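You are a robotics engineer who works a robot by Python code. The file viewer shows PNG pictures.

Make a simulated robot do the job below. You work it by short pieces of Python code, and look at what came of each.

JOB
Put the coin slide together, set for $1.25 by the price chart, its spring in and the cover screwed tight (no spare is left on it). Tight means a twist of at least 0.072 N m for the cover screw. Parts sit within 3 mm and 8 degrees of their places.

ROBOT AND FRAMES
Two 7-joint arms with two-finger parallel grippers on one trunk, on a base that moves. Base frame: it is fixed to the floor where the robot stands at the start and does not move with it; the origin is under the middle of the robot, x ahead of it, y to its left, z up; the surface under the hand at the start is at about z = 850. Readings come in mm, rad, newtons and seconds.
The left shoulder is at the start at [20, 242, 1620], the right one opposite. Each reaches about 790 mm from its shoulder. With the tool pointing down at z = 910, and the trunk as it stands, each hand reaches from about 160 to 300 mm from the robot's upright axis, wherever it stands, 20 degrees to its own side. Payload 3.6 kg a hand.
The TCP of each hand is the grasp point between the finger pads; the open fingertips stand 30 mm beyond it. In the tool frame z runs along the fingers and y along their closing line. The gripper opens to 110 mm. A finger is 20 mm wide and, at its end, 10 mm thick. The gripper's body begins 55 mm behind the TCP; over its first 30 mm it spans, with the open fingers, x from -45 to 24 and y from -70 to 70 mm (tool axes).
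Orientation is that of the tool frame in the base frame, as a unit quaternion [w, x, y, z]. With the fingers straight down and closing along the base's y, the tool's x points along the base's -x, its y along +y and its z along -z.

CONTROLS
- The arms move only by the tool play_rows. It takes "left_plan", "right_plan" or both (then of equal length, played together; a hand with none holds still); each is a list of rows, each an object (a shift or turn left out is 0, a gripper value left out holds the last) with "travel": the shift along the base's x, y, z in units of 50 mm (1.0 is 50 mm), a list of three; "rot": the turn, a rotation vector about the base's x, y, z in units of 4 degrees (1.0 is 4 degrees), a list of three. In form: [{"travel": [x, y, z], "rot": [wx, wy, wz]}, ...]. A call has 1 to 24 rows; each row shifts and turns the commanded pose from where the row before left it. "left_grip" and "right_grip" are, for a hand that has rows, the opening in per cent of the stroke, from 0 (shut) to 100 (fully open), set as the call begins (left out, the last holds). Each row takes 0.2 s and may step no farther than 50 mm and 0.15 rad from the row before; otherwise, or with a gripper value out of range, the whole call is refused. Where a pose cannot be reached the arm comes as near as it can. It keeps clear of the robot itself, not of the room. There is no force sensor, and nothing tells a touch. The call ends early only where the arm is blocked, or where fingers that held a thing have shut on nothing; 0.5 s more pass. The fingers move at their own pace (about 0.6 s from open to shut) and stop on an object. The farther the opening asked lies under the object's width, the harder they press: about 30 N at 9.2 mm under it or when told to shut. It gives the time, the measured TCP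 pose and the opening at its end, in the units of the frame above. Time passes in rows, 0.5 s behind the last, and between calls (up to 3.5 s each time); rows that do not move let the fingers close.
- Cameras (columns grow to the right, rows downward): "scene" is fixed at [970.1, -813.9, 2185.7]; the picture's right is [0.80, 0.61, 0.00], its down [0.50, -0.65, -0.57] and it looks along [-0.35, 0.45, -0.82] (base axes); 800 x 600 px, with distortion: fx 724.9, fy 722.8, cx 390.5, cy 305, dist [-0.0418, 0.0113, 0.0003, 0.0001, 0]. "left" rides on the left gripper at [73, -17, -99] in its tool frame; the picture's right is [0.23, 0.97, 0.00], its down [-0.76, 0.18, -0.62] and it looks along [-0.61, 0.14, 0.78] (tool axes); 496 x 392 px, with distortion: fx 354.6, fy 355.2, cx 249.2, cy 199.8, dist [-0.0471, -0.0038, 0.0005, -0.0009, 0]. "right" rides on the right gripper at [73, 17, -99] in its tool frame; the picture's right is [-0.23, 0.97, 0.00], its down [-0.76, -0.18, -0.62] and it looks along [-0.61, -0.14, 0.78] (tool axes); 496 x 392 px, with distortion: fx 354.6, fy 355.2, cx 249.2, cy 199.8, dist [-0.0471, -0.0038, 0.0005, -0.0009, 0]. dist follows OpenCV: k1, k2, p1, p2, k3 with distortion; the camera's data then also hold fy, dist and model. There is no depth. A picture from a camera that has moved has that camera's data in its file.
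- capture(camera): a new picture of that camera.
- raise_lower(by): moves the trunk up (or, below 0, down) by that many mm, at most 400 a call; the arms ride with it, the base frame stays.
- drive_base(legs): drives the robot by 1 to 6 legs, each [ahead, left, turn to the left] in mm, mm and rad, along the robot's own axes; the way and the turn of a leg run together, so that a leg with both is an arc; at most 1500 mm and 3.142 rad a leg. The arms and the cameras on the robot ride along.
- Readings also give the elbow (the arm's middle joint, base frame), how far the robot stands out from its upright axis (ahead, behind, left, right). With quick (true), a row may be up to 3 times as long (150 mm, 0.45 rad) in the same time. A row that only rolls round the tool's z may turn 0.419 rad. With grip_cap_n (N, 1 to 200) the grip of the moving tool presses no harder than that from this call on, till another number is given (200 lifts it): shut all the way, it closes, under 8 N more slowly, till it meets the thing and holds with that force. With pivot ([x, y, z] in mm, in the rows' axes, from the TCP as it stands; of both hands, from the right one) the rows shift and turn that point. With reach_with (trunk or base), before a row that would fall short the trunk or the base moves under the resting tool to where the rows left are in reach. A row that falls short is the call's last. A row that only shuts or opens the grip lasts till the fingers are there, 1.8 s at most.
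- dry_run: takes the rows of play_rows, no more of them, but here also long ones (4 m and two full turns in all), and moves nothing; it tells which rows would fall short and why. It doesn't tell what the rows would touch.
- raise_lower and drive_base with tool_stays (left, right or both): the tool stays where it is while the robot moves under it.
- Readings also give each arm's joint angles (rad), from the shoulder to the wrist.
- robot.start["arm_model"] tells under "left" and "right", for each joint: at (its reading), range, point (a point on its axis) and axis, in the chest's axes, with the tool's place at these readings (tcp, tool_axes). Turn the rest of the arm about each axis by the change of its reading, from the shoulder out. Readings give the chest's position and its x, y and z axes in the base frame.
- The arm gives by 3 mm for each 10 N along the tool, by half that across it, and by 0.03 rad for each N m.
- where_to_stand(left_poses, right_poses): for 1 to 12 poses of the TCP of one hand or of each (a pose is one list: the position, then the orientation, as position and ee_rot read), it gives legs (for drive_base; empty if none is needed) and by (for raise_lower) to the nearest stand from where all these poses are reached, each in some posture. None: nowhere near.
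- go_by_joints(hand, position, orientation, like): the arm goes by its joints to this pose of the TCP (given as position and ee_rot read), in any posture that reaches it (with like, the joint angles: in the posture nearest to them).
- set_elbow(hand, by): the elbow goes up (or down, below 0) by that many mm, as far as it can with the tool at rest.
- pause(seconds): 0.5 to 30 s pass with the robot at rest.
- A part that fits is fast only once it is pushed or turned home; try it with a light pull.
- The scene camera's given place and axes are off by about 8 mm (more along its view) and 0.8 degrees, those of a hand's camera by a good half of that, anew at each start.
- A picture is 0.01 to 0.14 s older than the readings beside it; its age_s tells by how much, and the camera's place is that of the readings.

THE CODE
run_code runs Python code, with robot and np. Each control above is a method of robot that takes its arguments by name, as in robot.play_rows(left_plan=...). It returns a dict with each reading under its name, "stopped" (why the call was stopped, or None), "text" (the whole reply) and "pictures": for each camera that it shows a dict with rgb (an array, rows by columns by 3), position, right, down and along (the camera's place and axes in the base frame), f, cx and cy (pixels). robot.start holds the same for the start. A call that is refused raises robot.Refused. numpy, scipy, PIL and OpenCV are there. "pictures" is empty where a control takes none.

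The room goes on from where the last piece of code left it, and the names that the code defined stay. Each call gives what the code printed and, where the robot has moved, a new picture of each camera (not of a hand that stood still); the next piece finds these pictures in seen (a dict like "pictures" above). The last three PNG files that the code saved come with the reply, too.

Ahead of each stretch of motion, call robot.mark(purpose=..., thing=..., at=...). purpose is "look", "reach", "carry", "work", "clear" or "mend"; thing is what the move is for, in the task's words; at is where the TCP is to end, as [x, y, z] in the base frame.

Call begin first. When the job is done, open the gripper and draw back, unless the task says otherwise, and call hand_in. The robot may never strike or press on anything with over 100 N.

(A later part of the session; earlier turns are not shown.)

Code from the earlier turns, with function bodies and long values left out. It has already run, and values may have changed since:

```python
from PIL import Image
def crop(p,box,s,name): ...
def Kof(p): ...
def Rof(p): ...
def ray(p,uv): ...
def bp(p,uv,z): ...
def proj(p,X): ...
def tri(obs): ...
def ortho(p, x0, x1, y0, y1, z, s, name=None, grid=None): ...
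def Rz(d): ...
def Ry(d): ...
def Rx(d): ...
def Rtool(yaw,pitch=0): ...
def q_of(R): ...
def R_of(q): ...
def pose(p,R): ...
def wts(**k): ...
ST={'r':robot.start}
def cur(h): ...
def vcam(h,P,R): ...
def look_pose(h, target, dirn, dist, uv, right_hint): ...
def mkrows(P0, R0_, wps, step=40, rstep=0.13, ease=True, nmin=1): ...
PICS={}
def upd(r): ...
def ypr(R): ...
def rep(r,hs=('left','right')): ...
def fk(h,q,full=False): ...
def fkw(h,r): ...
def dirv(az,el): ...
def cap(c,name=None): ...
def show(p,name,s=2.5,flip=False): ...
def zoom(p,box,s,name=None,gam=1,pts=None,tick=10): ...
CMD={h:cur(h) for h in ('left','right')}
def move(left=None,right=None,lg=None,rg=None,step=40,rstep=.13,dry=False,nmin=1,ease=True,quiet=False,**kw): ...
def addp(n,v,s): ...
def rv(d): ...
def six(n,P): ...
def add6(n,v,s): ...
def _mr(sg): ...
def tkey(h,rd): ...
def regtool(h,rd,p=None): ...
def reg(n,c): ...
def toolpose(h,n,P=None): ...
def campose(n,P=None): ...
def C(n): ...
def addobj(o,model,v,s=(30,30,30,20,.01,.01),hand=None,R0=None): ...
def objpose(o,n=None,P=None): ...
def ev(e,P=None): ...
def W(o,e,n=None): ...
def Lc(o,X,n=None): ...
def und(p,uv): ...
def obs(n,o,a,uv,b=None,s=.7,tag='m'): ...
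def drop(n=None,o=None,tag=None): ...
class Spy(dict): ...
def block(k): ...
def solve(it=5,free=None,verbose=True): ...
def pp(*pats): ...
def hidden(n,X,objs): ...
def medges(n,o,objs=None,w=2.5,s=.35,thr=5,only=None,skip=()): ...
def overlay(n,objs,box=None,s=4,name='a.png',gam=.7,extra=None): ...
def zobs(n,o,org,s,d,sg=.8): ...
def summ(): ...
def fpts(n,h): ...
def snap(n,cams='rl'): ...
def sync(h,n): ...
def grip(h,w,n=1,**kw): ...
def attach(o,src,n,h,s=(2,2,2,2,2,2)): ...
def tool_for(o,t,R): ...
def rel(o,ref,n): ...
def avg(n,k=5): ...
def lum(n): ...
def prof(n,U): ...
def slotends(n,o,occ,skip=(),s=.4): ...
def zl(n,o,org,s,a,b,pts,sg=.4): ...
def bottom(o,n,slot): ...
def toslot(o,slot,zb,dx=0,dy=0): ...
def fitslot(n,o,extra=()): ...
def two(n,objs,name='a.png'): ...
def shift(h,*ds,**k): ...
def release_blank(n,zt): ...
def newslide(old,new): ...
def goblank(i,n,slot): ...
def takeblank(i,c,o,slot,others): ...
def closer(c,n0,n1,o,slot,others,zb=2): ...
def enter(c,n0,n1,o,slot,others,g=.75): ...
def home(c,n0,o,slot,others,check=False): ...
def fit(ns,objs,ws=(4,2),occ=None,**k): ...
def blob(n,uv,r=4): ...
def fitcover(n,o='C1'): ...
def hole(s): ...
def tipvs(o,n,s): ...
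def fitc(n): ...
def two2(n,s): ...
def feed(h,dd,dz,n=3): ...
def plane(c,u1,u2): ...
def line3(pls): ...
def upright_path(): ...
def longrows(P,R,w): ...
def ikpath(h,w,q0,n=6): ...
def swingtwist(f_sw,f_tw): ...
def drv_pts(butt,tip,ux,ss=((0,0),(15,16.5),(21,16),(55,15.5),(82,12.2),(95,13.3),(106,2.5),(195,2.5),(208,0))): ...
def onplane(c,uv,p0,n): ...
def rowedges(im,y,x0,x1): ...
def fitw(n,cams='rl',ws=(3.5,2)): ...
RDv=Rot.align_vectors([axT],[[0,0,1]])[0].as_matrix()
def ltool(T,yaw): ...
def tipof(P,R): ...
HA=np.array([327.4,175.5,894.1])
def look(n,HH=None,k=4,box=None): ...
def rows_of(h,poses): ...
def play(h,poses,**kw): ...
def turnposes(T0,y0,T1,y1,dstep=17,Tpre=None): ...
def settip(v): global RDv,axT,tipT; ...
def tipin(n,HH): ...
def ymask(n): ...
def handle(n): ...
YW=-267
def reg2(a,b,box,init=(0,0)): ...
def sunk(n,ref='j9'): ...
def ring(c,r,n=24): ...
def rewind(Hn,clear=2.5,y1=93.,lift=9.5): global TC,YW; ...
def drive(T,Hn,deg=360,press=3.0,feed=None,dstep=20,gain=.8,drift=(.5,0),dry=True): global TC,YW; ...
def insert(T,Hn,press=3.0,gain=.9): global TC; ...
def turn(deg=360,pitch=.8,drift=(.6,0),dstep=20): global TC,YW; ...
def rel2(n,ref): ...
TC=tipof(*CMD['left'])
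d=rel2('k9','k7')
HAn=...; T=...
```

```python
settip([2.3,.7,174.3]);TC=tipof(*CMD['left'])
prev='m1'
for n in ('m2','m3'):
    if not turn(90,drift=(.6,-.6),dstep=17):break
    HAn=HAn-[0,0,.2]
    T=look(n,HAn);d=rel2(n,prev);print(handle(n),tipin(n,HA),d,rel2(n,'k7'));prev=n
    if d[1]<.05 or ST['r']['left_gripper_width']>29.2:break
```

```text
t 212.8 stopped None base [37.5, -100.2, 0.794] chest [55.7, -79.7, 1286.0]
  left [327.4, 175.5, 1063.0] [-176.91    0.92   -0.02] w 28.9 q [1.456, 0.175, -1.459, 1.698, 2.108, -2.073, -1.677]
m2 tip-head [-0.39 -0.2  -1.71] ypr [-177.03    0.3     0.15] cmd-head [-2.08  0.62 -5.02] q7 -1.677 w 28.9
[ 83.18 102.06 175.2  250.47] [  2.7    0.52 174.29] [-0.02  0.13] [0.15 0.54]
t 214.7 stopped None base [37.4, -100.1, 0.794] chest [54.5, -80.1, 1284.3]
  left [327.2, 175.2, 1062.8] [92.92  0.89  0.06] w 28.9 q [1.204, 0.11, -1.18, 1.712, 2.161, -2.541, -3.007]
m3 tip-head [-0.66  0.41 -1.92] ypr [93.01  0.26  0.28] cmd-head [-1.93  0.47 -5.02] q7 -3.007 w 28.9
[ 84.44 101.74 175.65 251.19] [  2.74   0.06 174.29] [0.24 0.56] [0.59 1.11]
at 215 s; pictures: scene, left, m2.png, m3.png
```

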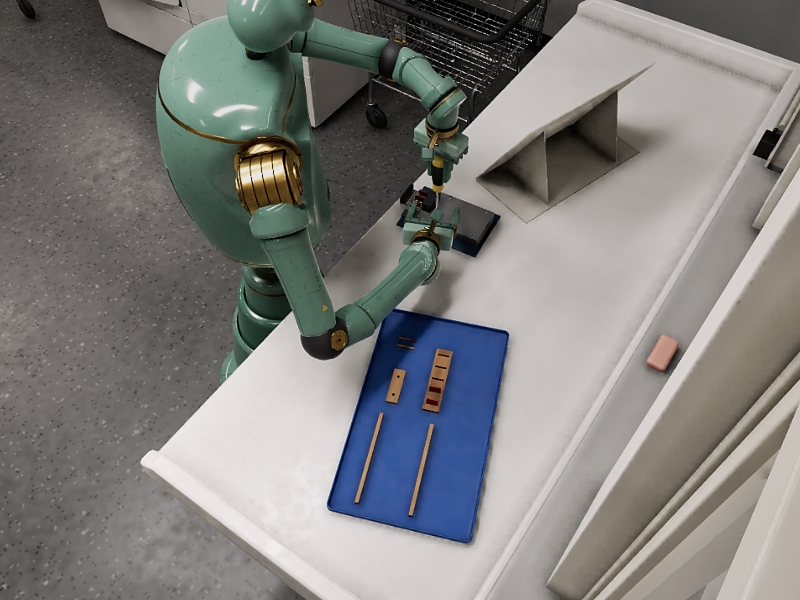

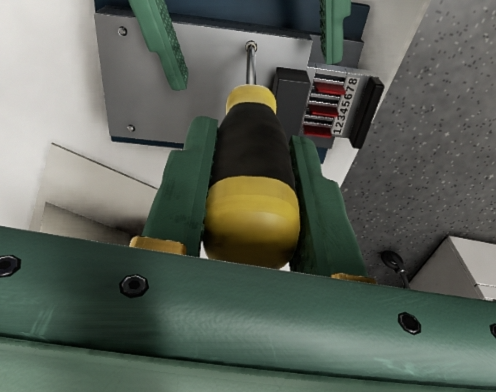

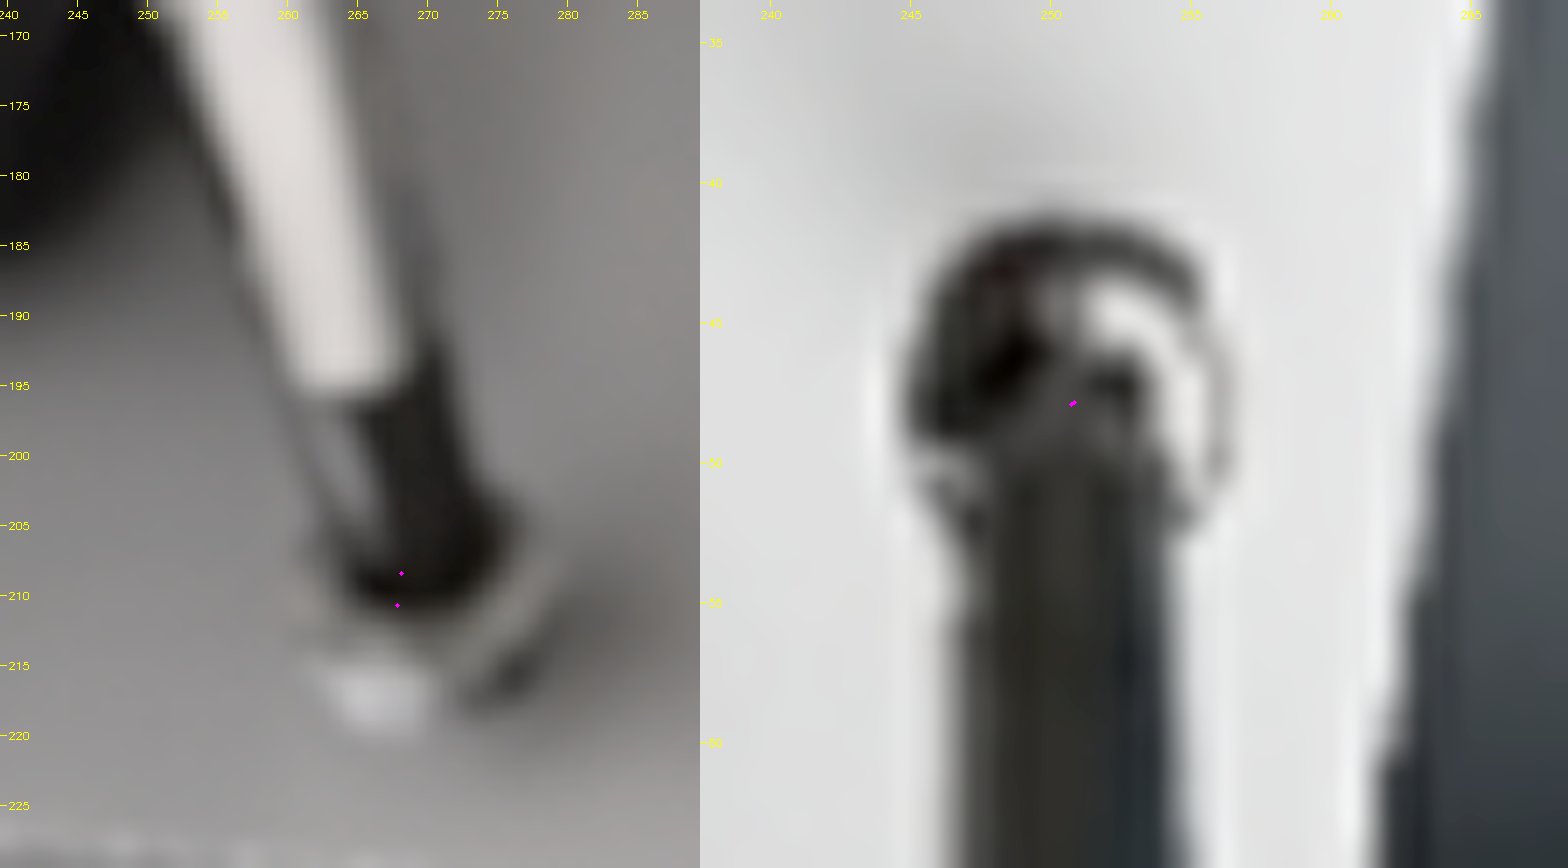

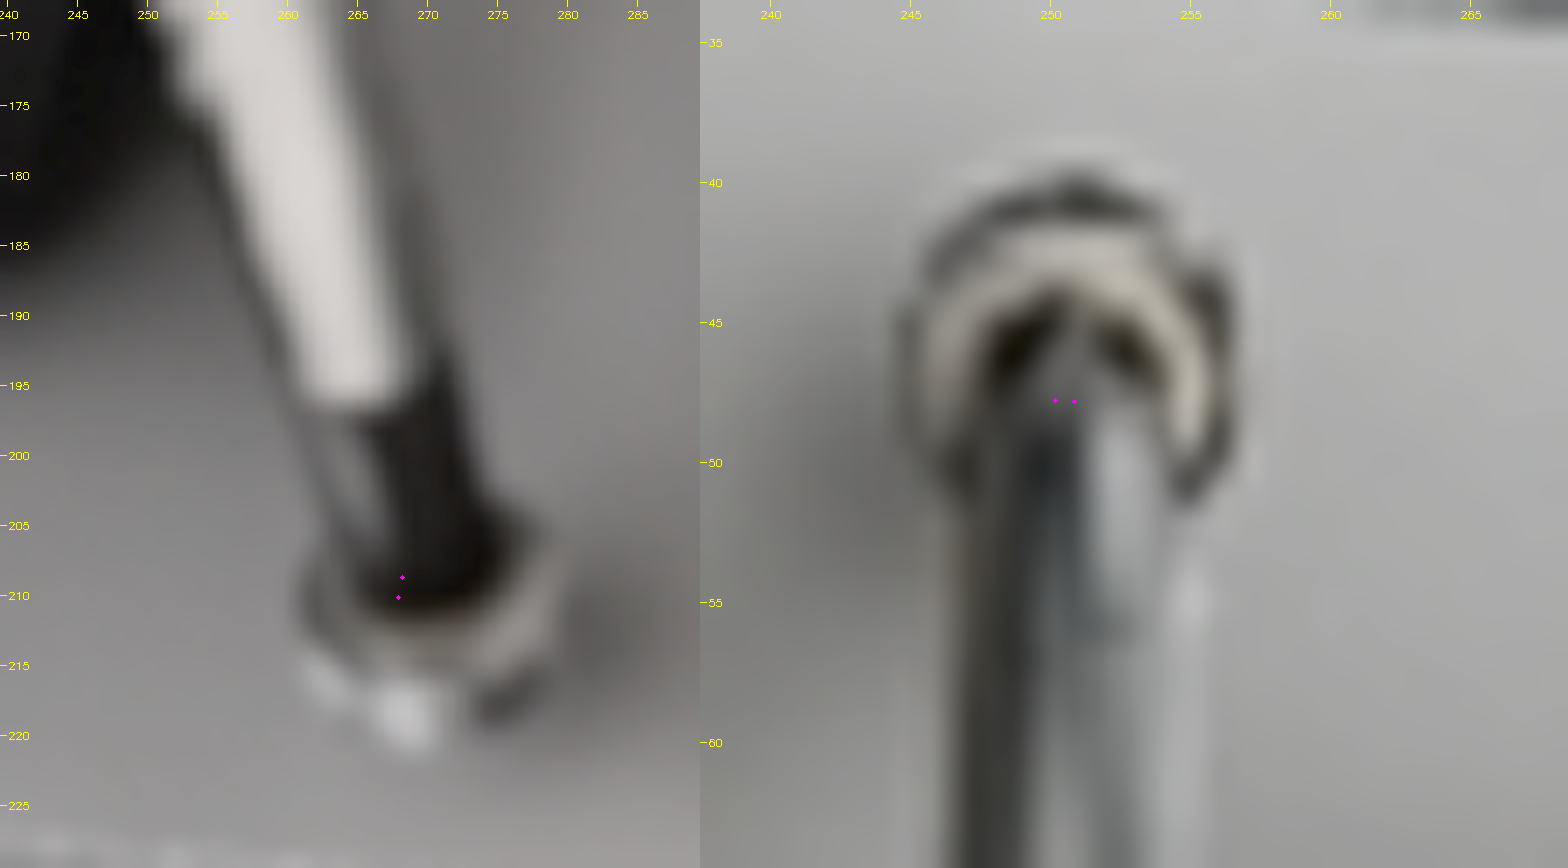

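```python
settip([2.7,.3,174.0]);TC=tipof(*CMD['left']);OFF=np.array([-2.6,.7,1.0])
rewind(HAn,clear=3,lift=9)
T=look('m4',HAn);print(handle('m4'))
insert(T,HAn,press=3.8)
T=look('m5',HAn);d=rel2('m5','m3');print(d)
if np.abs(d).max()<.9 and turn(90,drift=(.8,-.3),dstep=15):
    HAn=HAn-[0,0,.2]
    T=look('m6',HAn);print(handle('m6'),tipin('m6',HA));print(rel2('m6','m5'),rel2('m6','m3'))
```

```text
t 219.3 stopped None base [37.5, -100.2, 0.794] chest [56.4, -80.5, 1286.8]
  left [328.5, 174.9, 1068.4] [92.75  0.73  0.23] w 28.9 q [2.114, 0.007, -2.18, 1.712, 2.347, -1.147, 2.548]
m4 tip-head [-0.05 -0.22  4.57] ypr [92.81 -0.03  0.32] cmd-head [-2.6  0.7  4. ] q7 2.548 w 28.9
[ 84.33 101.65 175.48 251.27]
m5 tip-head [-0.2   0.05 -1.88] ypr [92.78  0.11 -0.02] cmd-head [-2.55  0.89 -6.67] q7 2.555 w 28.9
[-0.52 -0.28]
t 222.1 stopped None base [37.5, -100.1, 0.794] chest [56.3, -79.6, 1287.4]
  left [328.0, 173.7, 1062.5] [2.86 0.69 0.21] w 28.9 q [1.862, 0.136, -1.915, 1.726, 2.152, -1.454, 1.199]
m6 tip-head [-1.3  -0.33 -2.32] ypr [ 2.88 -0.16  0.34] cmd-head [-2.35  0.82 -6.67] q7 1.199 w 28.9
[ 80.76 101.66 175.43 251.33] [  1.38   0.56 174.02]
[0.04 0.36] [-0.24  0.13]
at 222 s; pictures: scene, left, m4.png, m5.png, m6.png
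```

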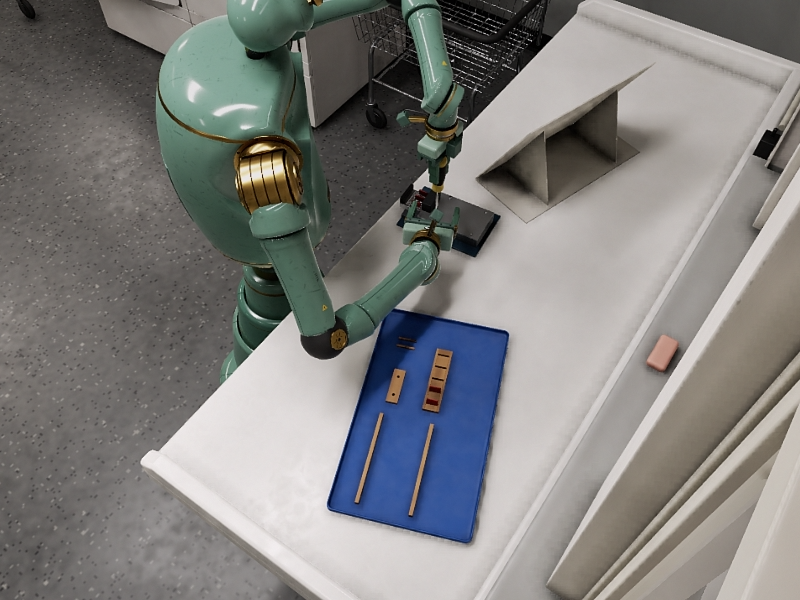

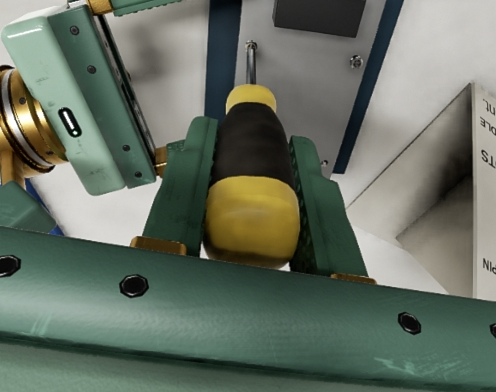

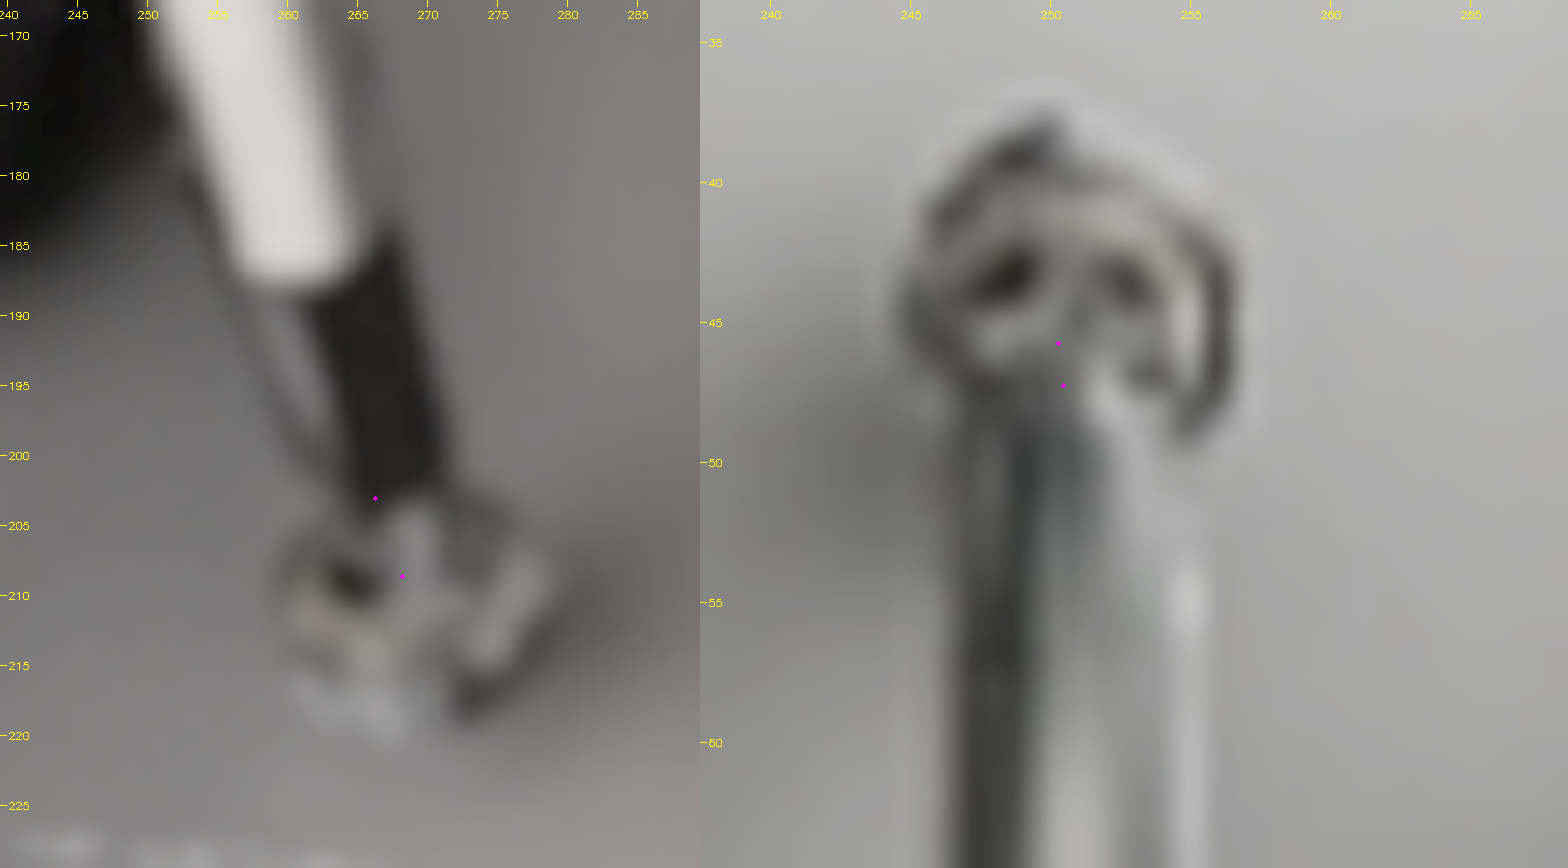

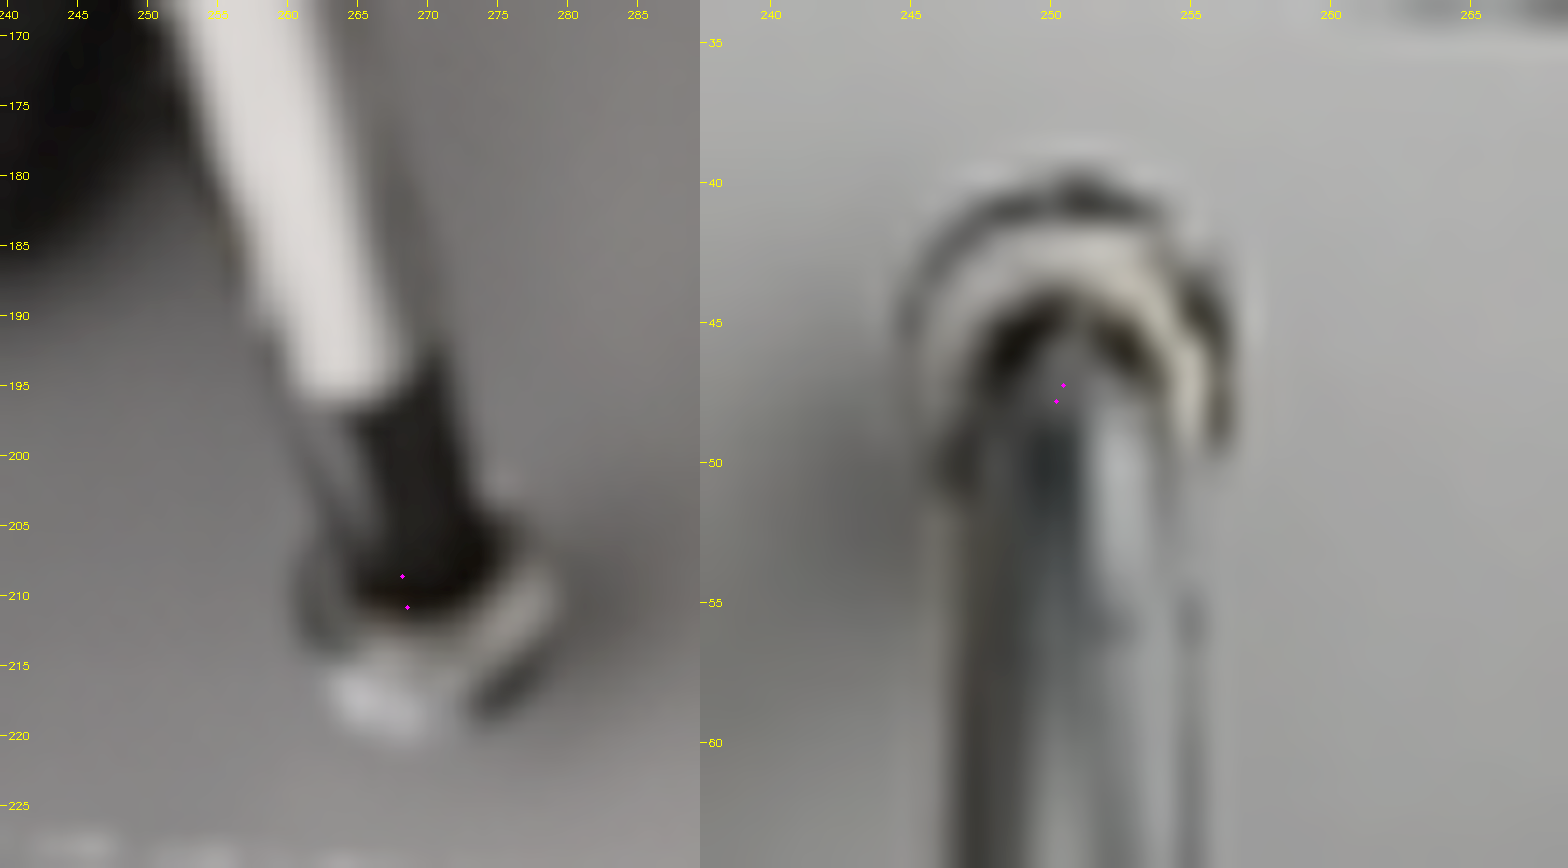

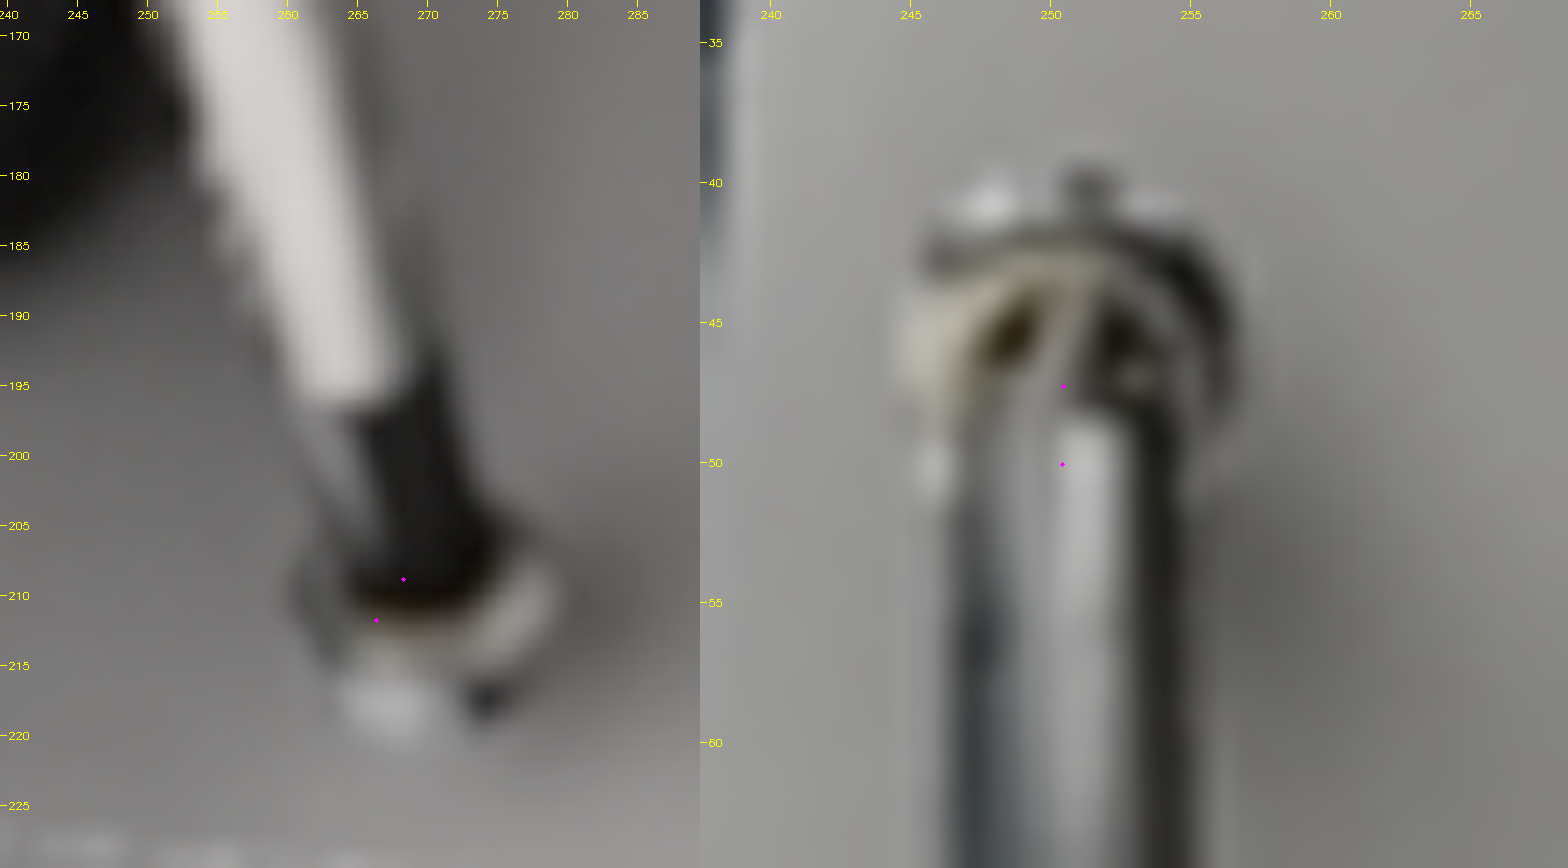

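```python
def strip(ns,name='z.png',HH=None):
    HH=HAn if HH is None else HH;u=proj(C('j7r'),HH).astype(int);cols=[]
    for n in ns:
        a=zoom(PICS[n+'r'],(u[0]-15,u[1]-22,u[0]+15,u[1]+16),12,None,.7,tick=10);b=zoom(PICS[n+'l'],(242,37,260,57),20,None,.8,tick=5);c=zoom(PICS[n+'l'],(192,70,312,220),3,None,.8,tick=50)
        cols.append(np.vstack([a,b,c]))
    Image.fromarray(np.hstack(cols)).save(name)
import os
turn(60,drift=(.8,-.3),dstep=15);HAn=HAn-[0,0,.13]
T=look('m7',HAn);print(handle('m7'),rel2('m7','m6'))
strip(['m5','m6','m7'])
```

```text
t 223.5 stopped None base [37.5, -100.1, 0.794] chest [56.0, -79.3, 1287.4]
  left [327.5, 174.2, 1062.3] [-56.97   0.77   0.03] w 28.9 q [1.714, 0.18, -1.752, 1.719, 2.117, -1.651, 0.234]
m7 tip-head [-0.13 -0.59 -1.96] ypr [-57.07   0.02   0.05] cmd-head [-2.22  0.77 -6.67] q7 0.234 w 28.9
[ 81.44 101.64 175.55 250.01] [ 0.18 -0.09]
at 223 s; pictures: scene, left, m7.png, z.png
```

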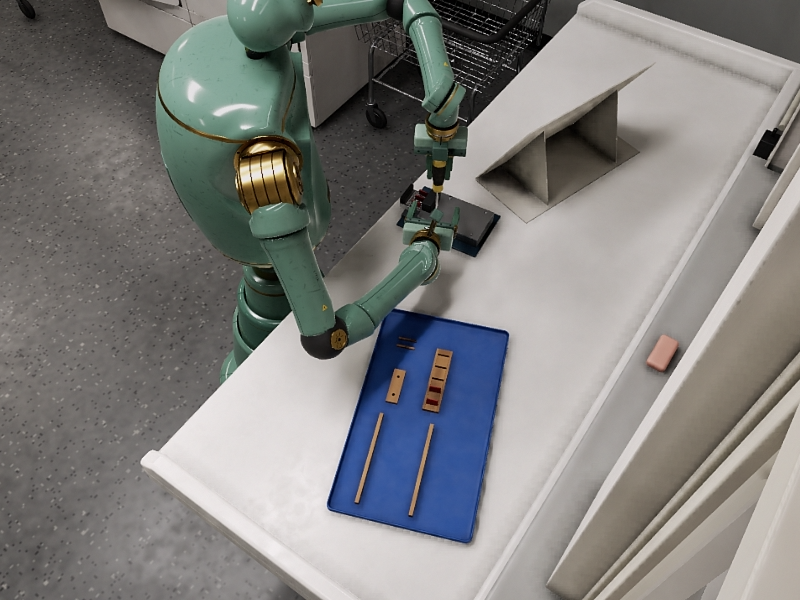

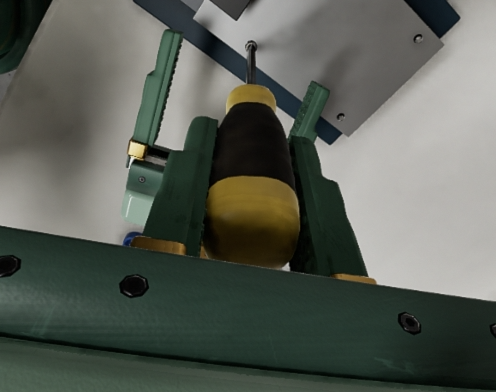

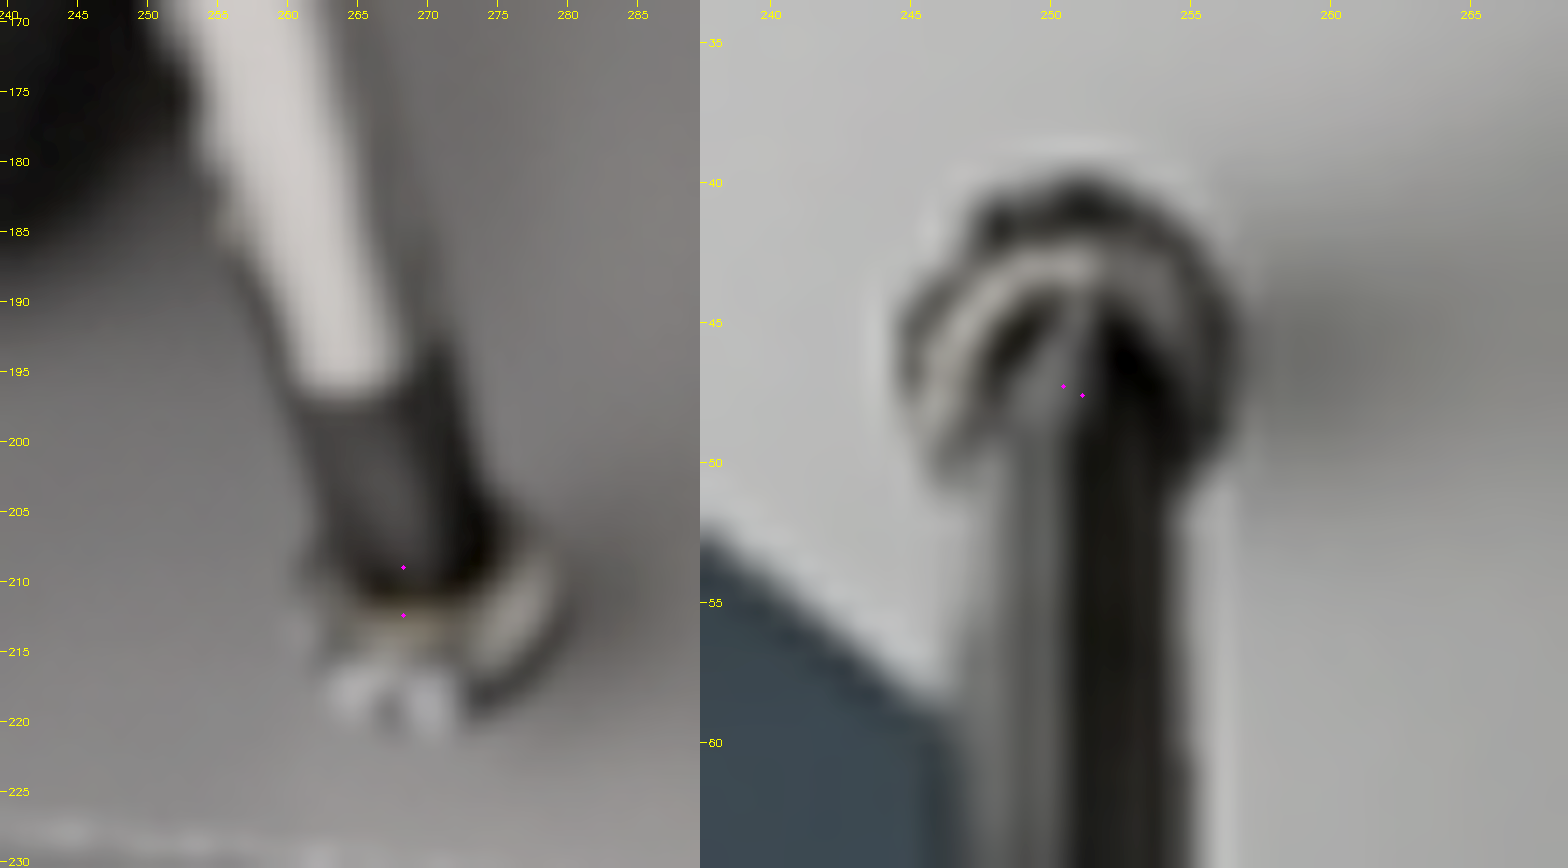

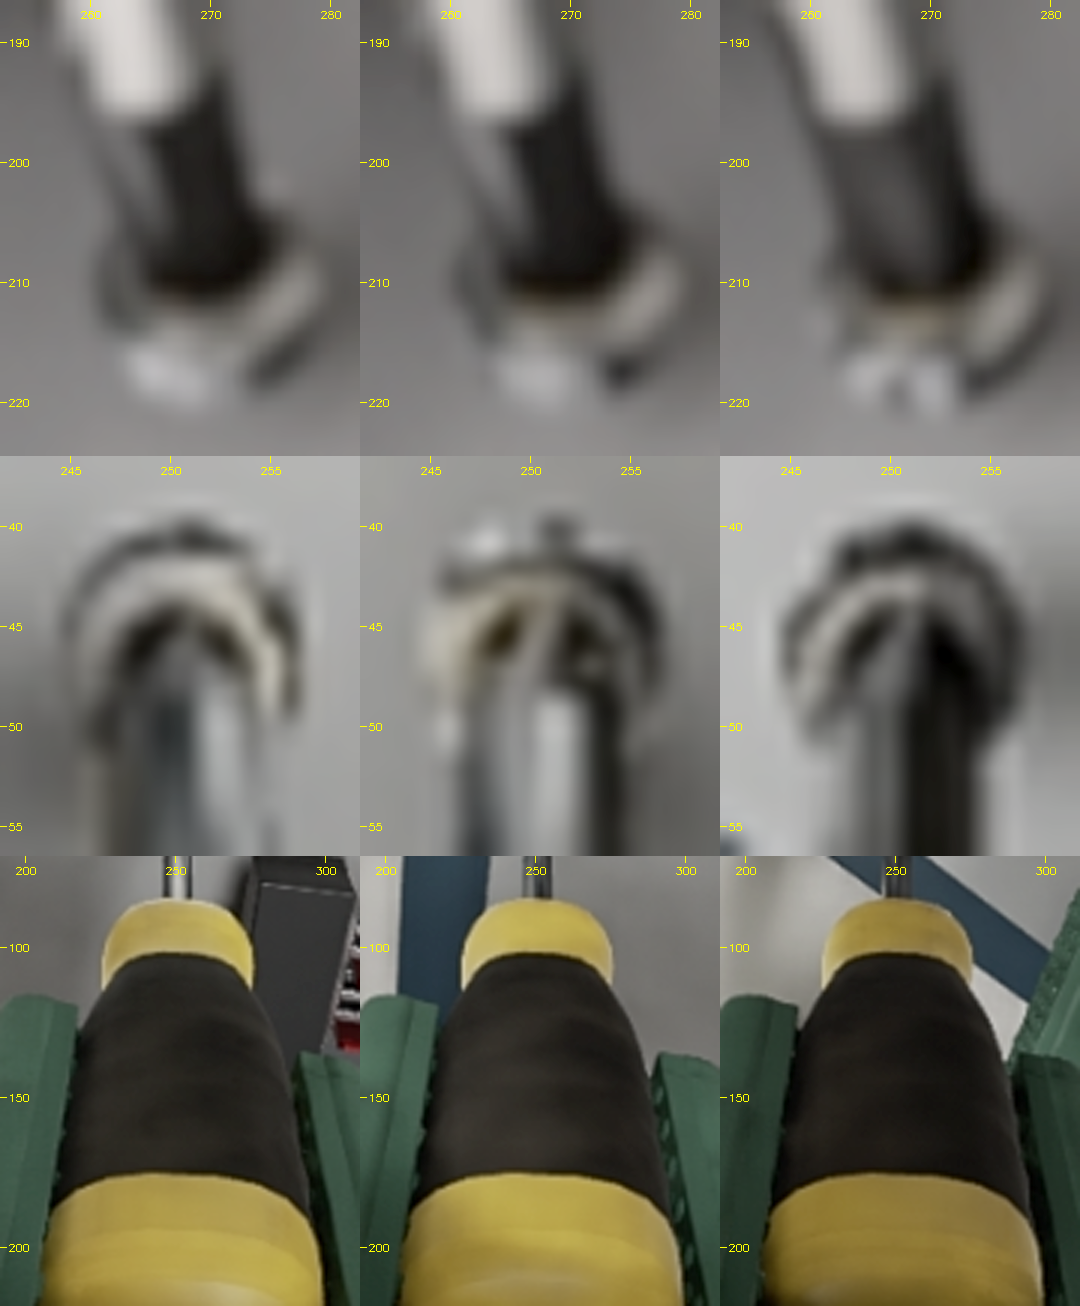

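```python
def lag():
    return (ypr(cur('left')[1]@RDv)[0]-YW+180)%360-180
done=[]
for n in ('m8','m9'):
    turn(60,drift=(.8,-.3),dstep=15);HAn=HAn-[0,0,.13]
    T=look(n,HAn);print(handle(n),rel2(n,'m6'),'lag',lag());done.append(n);os.remove(n+'.png')
    if abs(lag())>.4 or ST['r']['left_gripper_width']>29.15:break
strip(['m6','m7']+done)
```

```text
t 224.9 stopped None base [37.5, -100.2, 0.794] chest [56.2, -79.5, 1287.4]
  left [328.1, 173.8, 1062.2] [-116.75    0.84   -0.38] w 28.9 q [1.587, 0.183, -1.611, 1.7, 2.114, -1.855, -0.726]
m8 tip-head [-0.43 -0.49 -1.41] ypr [-116.73    0.12   -0.32] cmd-head [-2.09  0.72 -6.67] q7 -0.726 w 28.9
[ 79.54 101.62 175.59 251.37] [-0.09 -0.12] lag 0.24314739358158022
t 226.2 stopped None base [37.5, -100.2, 0.794] chest [55.8, -79.8, 1286.3]
  left [327.6, 175.2, 1062.4] [-177.02    1.14   -0.26] w 28.9 q [1.454, 0.171, -1.459, 1.696, 2.112, -2.082, -1.67]
m9 tip-head [-1.46 -0.31 -1.93] ypr [-176.92    0.41   -0.1 ] cmd-head [-1.95  0.67 -6.68] q7 -1.67 w 28.9
[ 94.95 101.61 175.57 250.54] [0.11 0.56] lag -0.021702942264738567
at 226 s; pictures: scene, left, z.png
```

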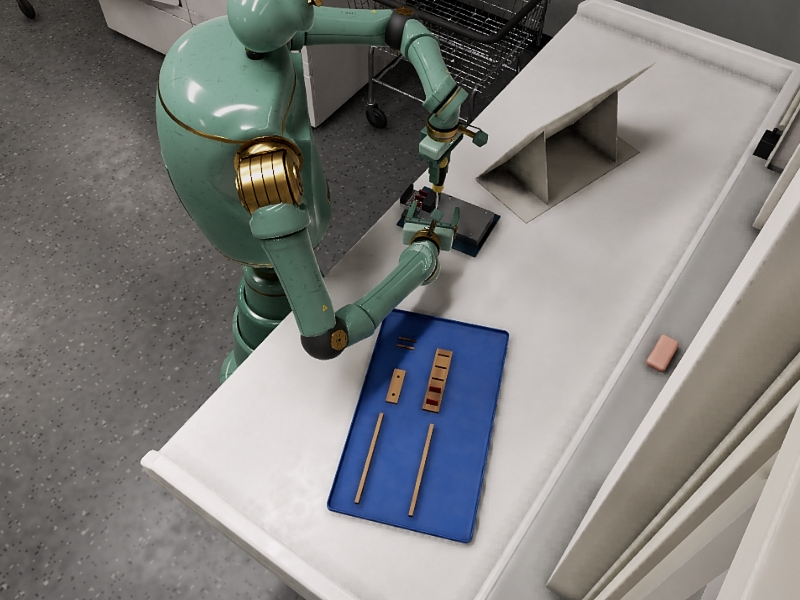

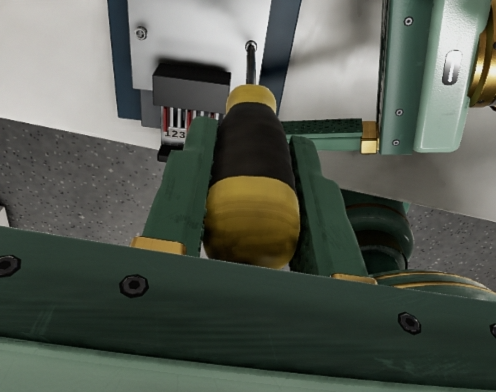

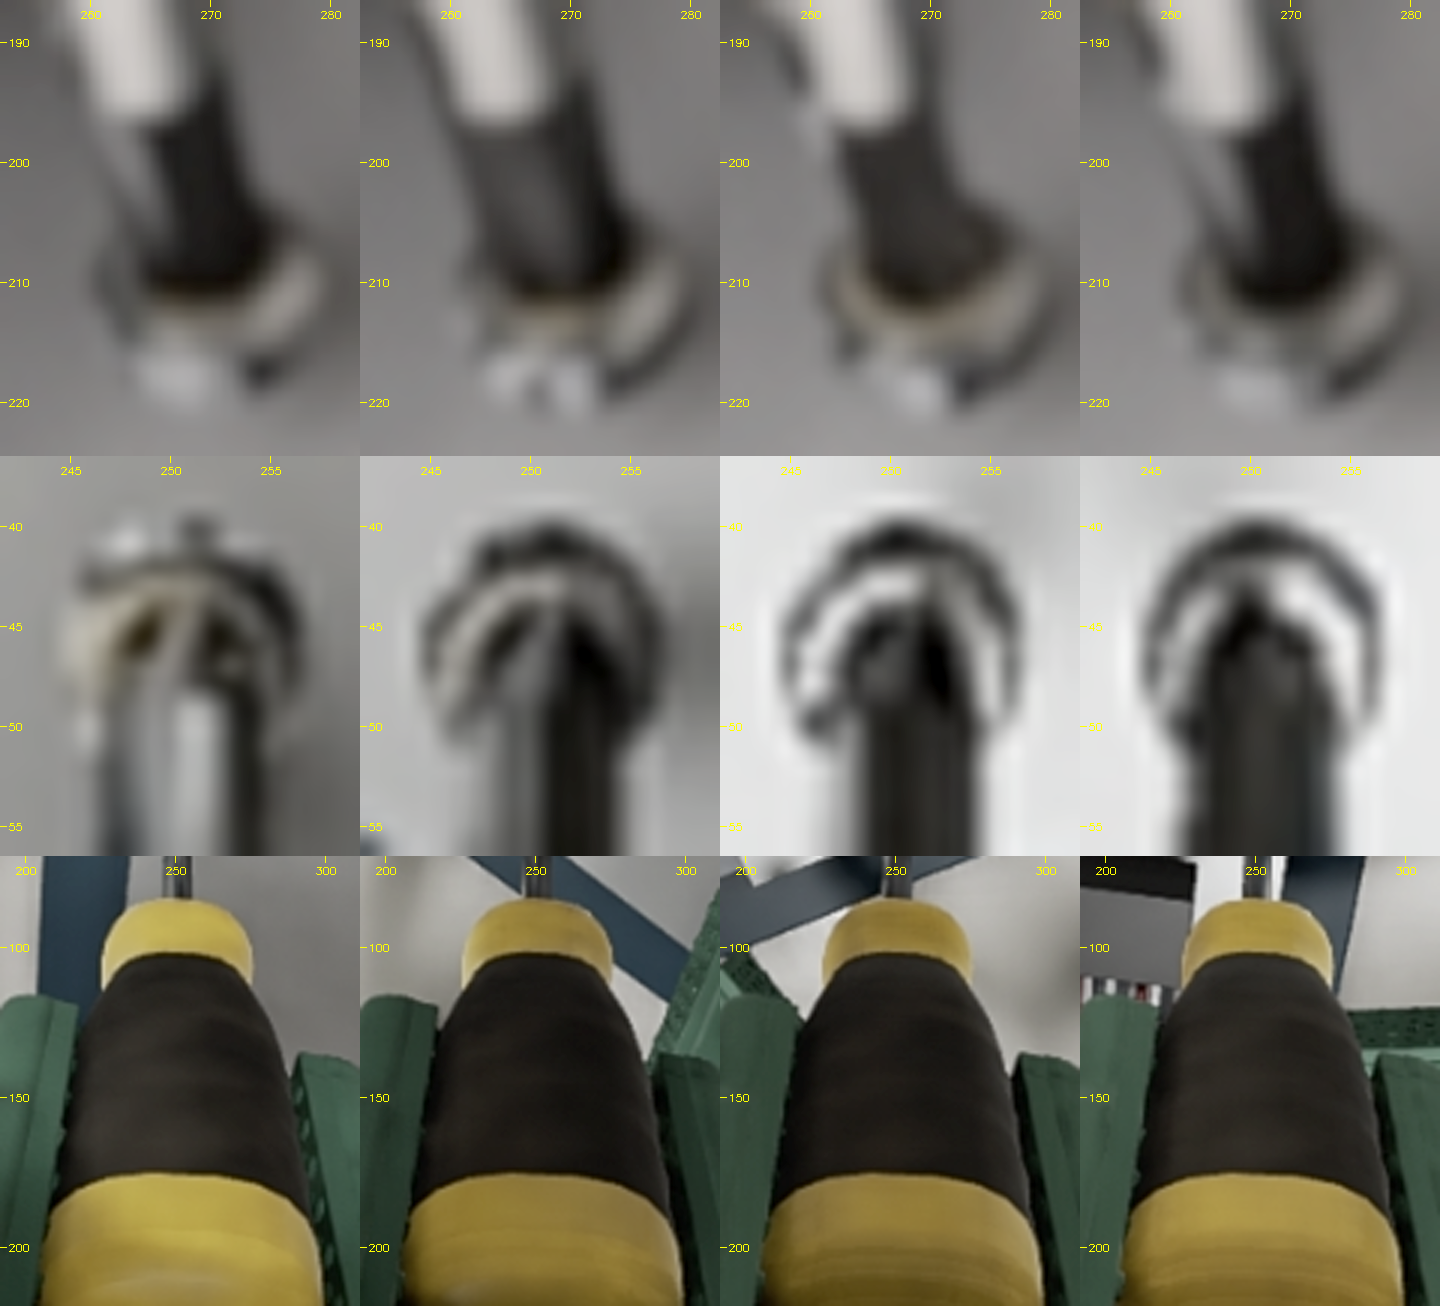

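```python
print(rel2('m9','m2'),rel2('m3','k7'),rel2('k7','k4'),rel2('m5','k9'),rel2('k9','k6'))
sunk('m9','m2')
avg('m9r',12);avg('m9l',12)
fitw('m9','r');c=C('m9r')
a=zoom(PICS['m9r'],(250,190,290,228),20,None,.7,tick=5,pts=proj(c,np.vstack([ring(np.r_[327.1,175.5,886.3],4.4)])))
b=zoom(PICS['m2r'],(250,190,290,228),20,None,.7,tick=5)
Image.fromarray(np.hstack([a,b])).save('z.png')
a=zoom(PICS['m9l'],(241,36,261,56),38,None,.5,tick=5);b=zoom(PICS['m2l'],(241,36,261,56),38,None,.5,tick=5)
Image.fromarray(np.hstack([a,b])).save('z2.png')
```

```text
[0.23 1.31] [0.59 1.11] [0.31 1.03] [0.25 1.18] [0.25 1.12]
m9 gate (array([0.1 , 0.25]), np.float64(0.995)) B (array([0.19, 0.27]), np.float64(0.996)) shaft (array([0.3 , 1.57]), np.float64(0.987)) head (array([0.09, 1.49]), np.float64(0.969))
at 226 s; pictures: z.png, z2.png
```

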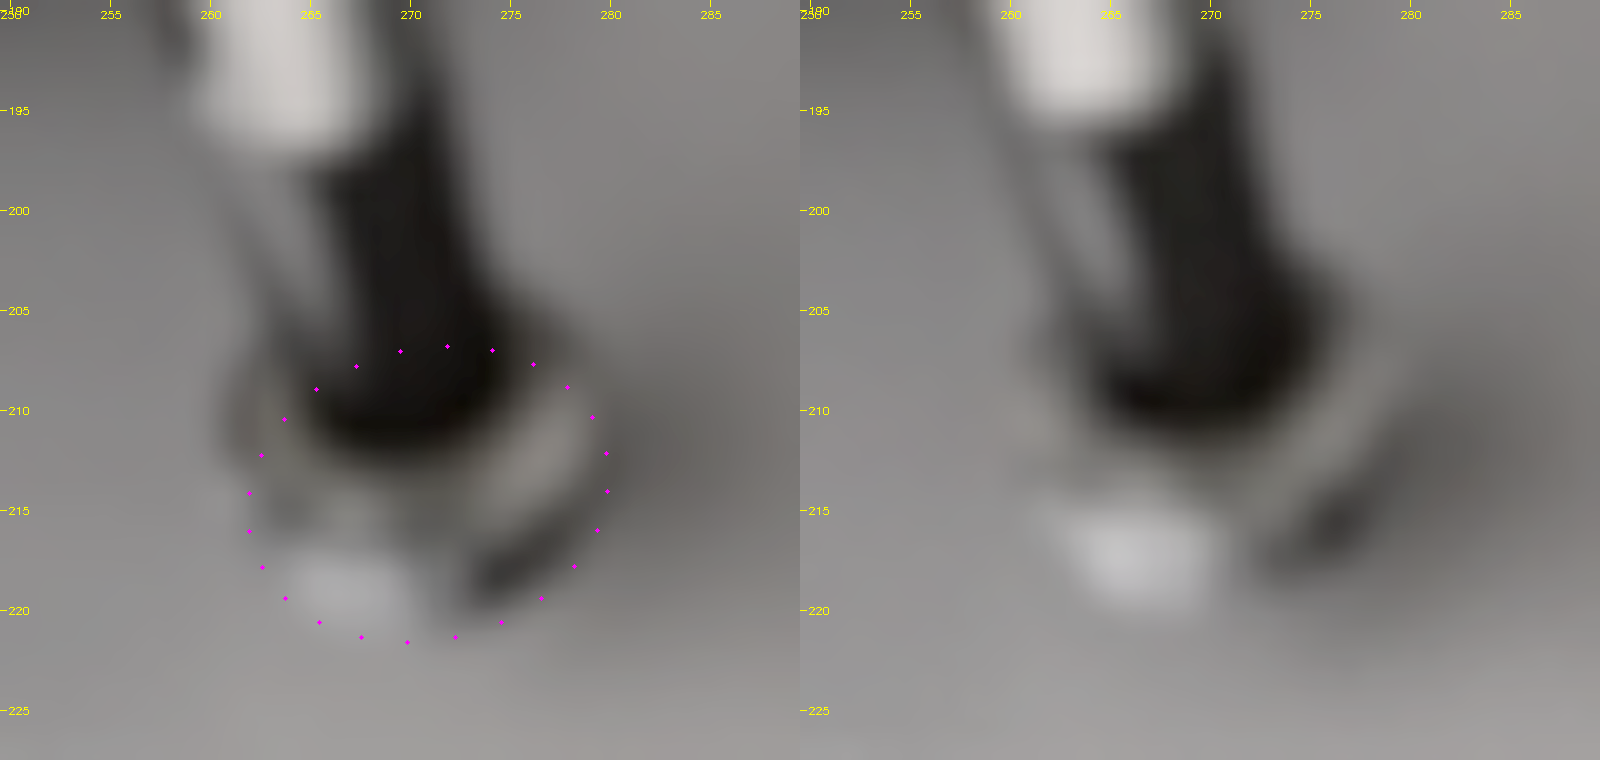

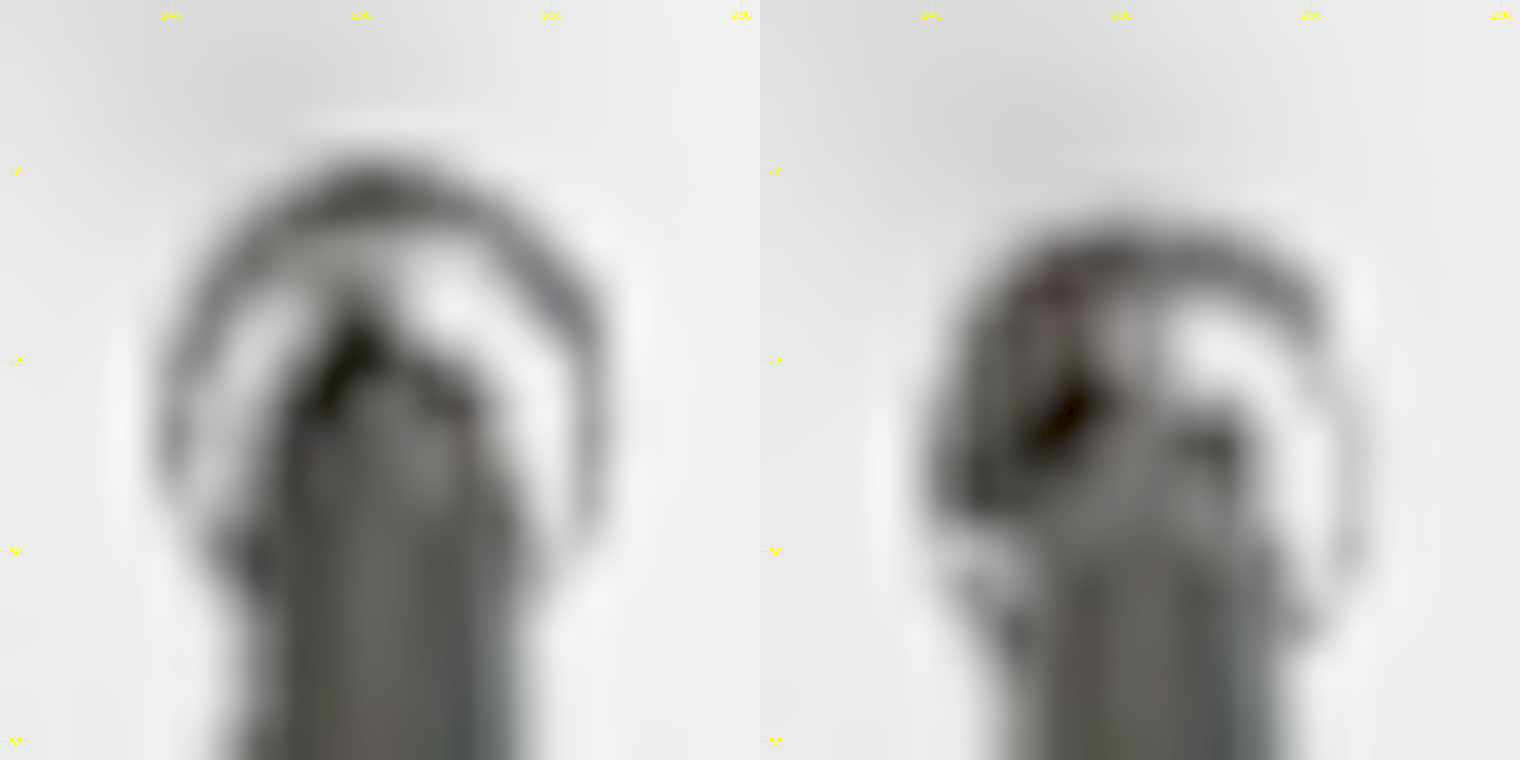

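```python
def turn(deg=360,pitch=.8,drift=(.6,0),dstep=20,push=0):
    global TC,YW
    T0=TC-[0,0,push];T1=T0+np.array([drift[0],drift[1],-pitch])*deg/360
    ps=([ltool(T0,YW)] if push else [])+turnposes(T0,YW,T1,YW-deg,dstep)
    txt=robot.dry_run(left_plan=rows_of('left',ps)[:24])['text']
    if 'every row' not in txt: print(txt);return False
    r=play('left',ps);TC=T1;YW-=deg;rep(r,['left']);return True
turn(45,drift=(.8,-.3),dstep=11,push=1.0)
n='n1';T=look(n,HAn,k=12);print(handle(n),rel2(n,'m9'),'lag',lag());os.remove(n+'.png')
strip(['m7','m8','m9','n1'])
```

```text
t 228.0 stopped None base [37.5, -100.2, 0.794] chest [56.1, -80.0, 1286.7]
  left [327.7, 174.9, 1062.2] [138.16   1.28  -0.13] w 28.9 q [1.347, 0.152, -1.344, 1.703, 2.114, -2.264, -2.361]
n1 tip-head [-0.64  0.04 -1.6 ] ypr [138.14   0.43  -0.02] cmd-head [-1.85  0.63 -7.78] q7 -2.361 w 28.9
[ 85.28 101.62 175.52 249.43] [ 0.08 -0.28] lag 0.1638547876341363
at 228 s; pictures: scene, left, z.png
```

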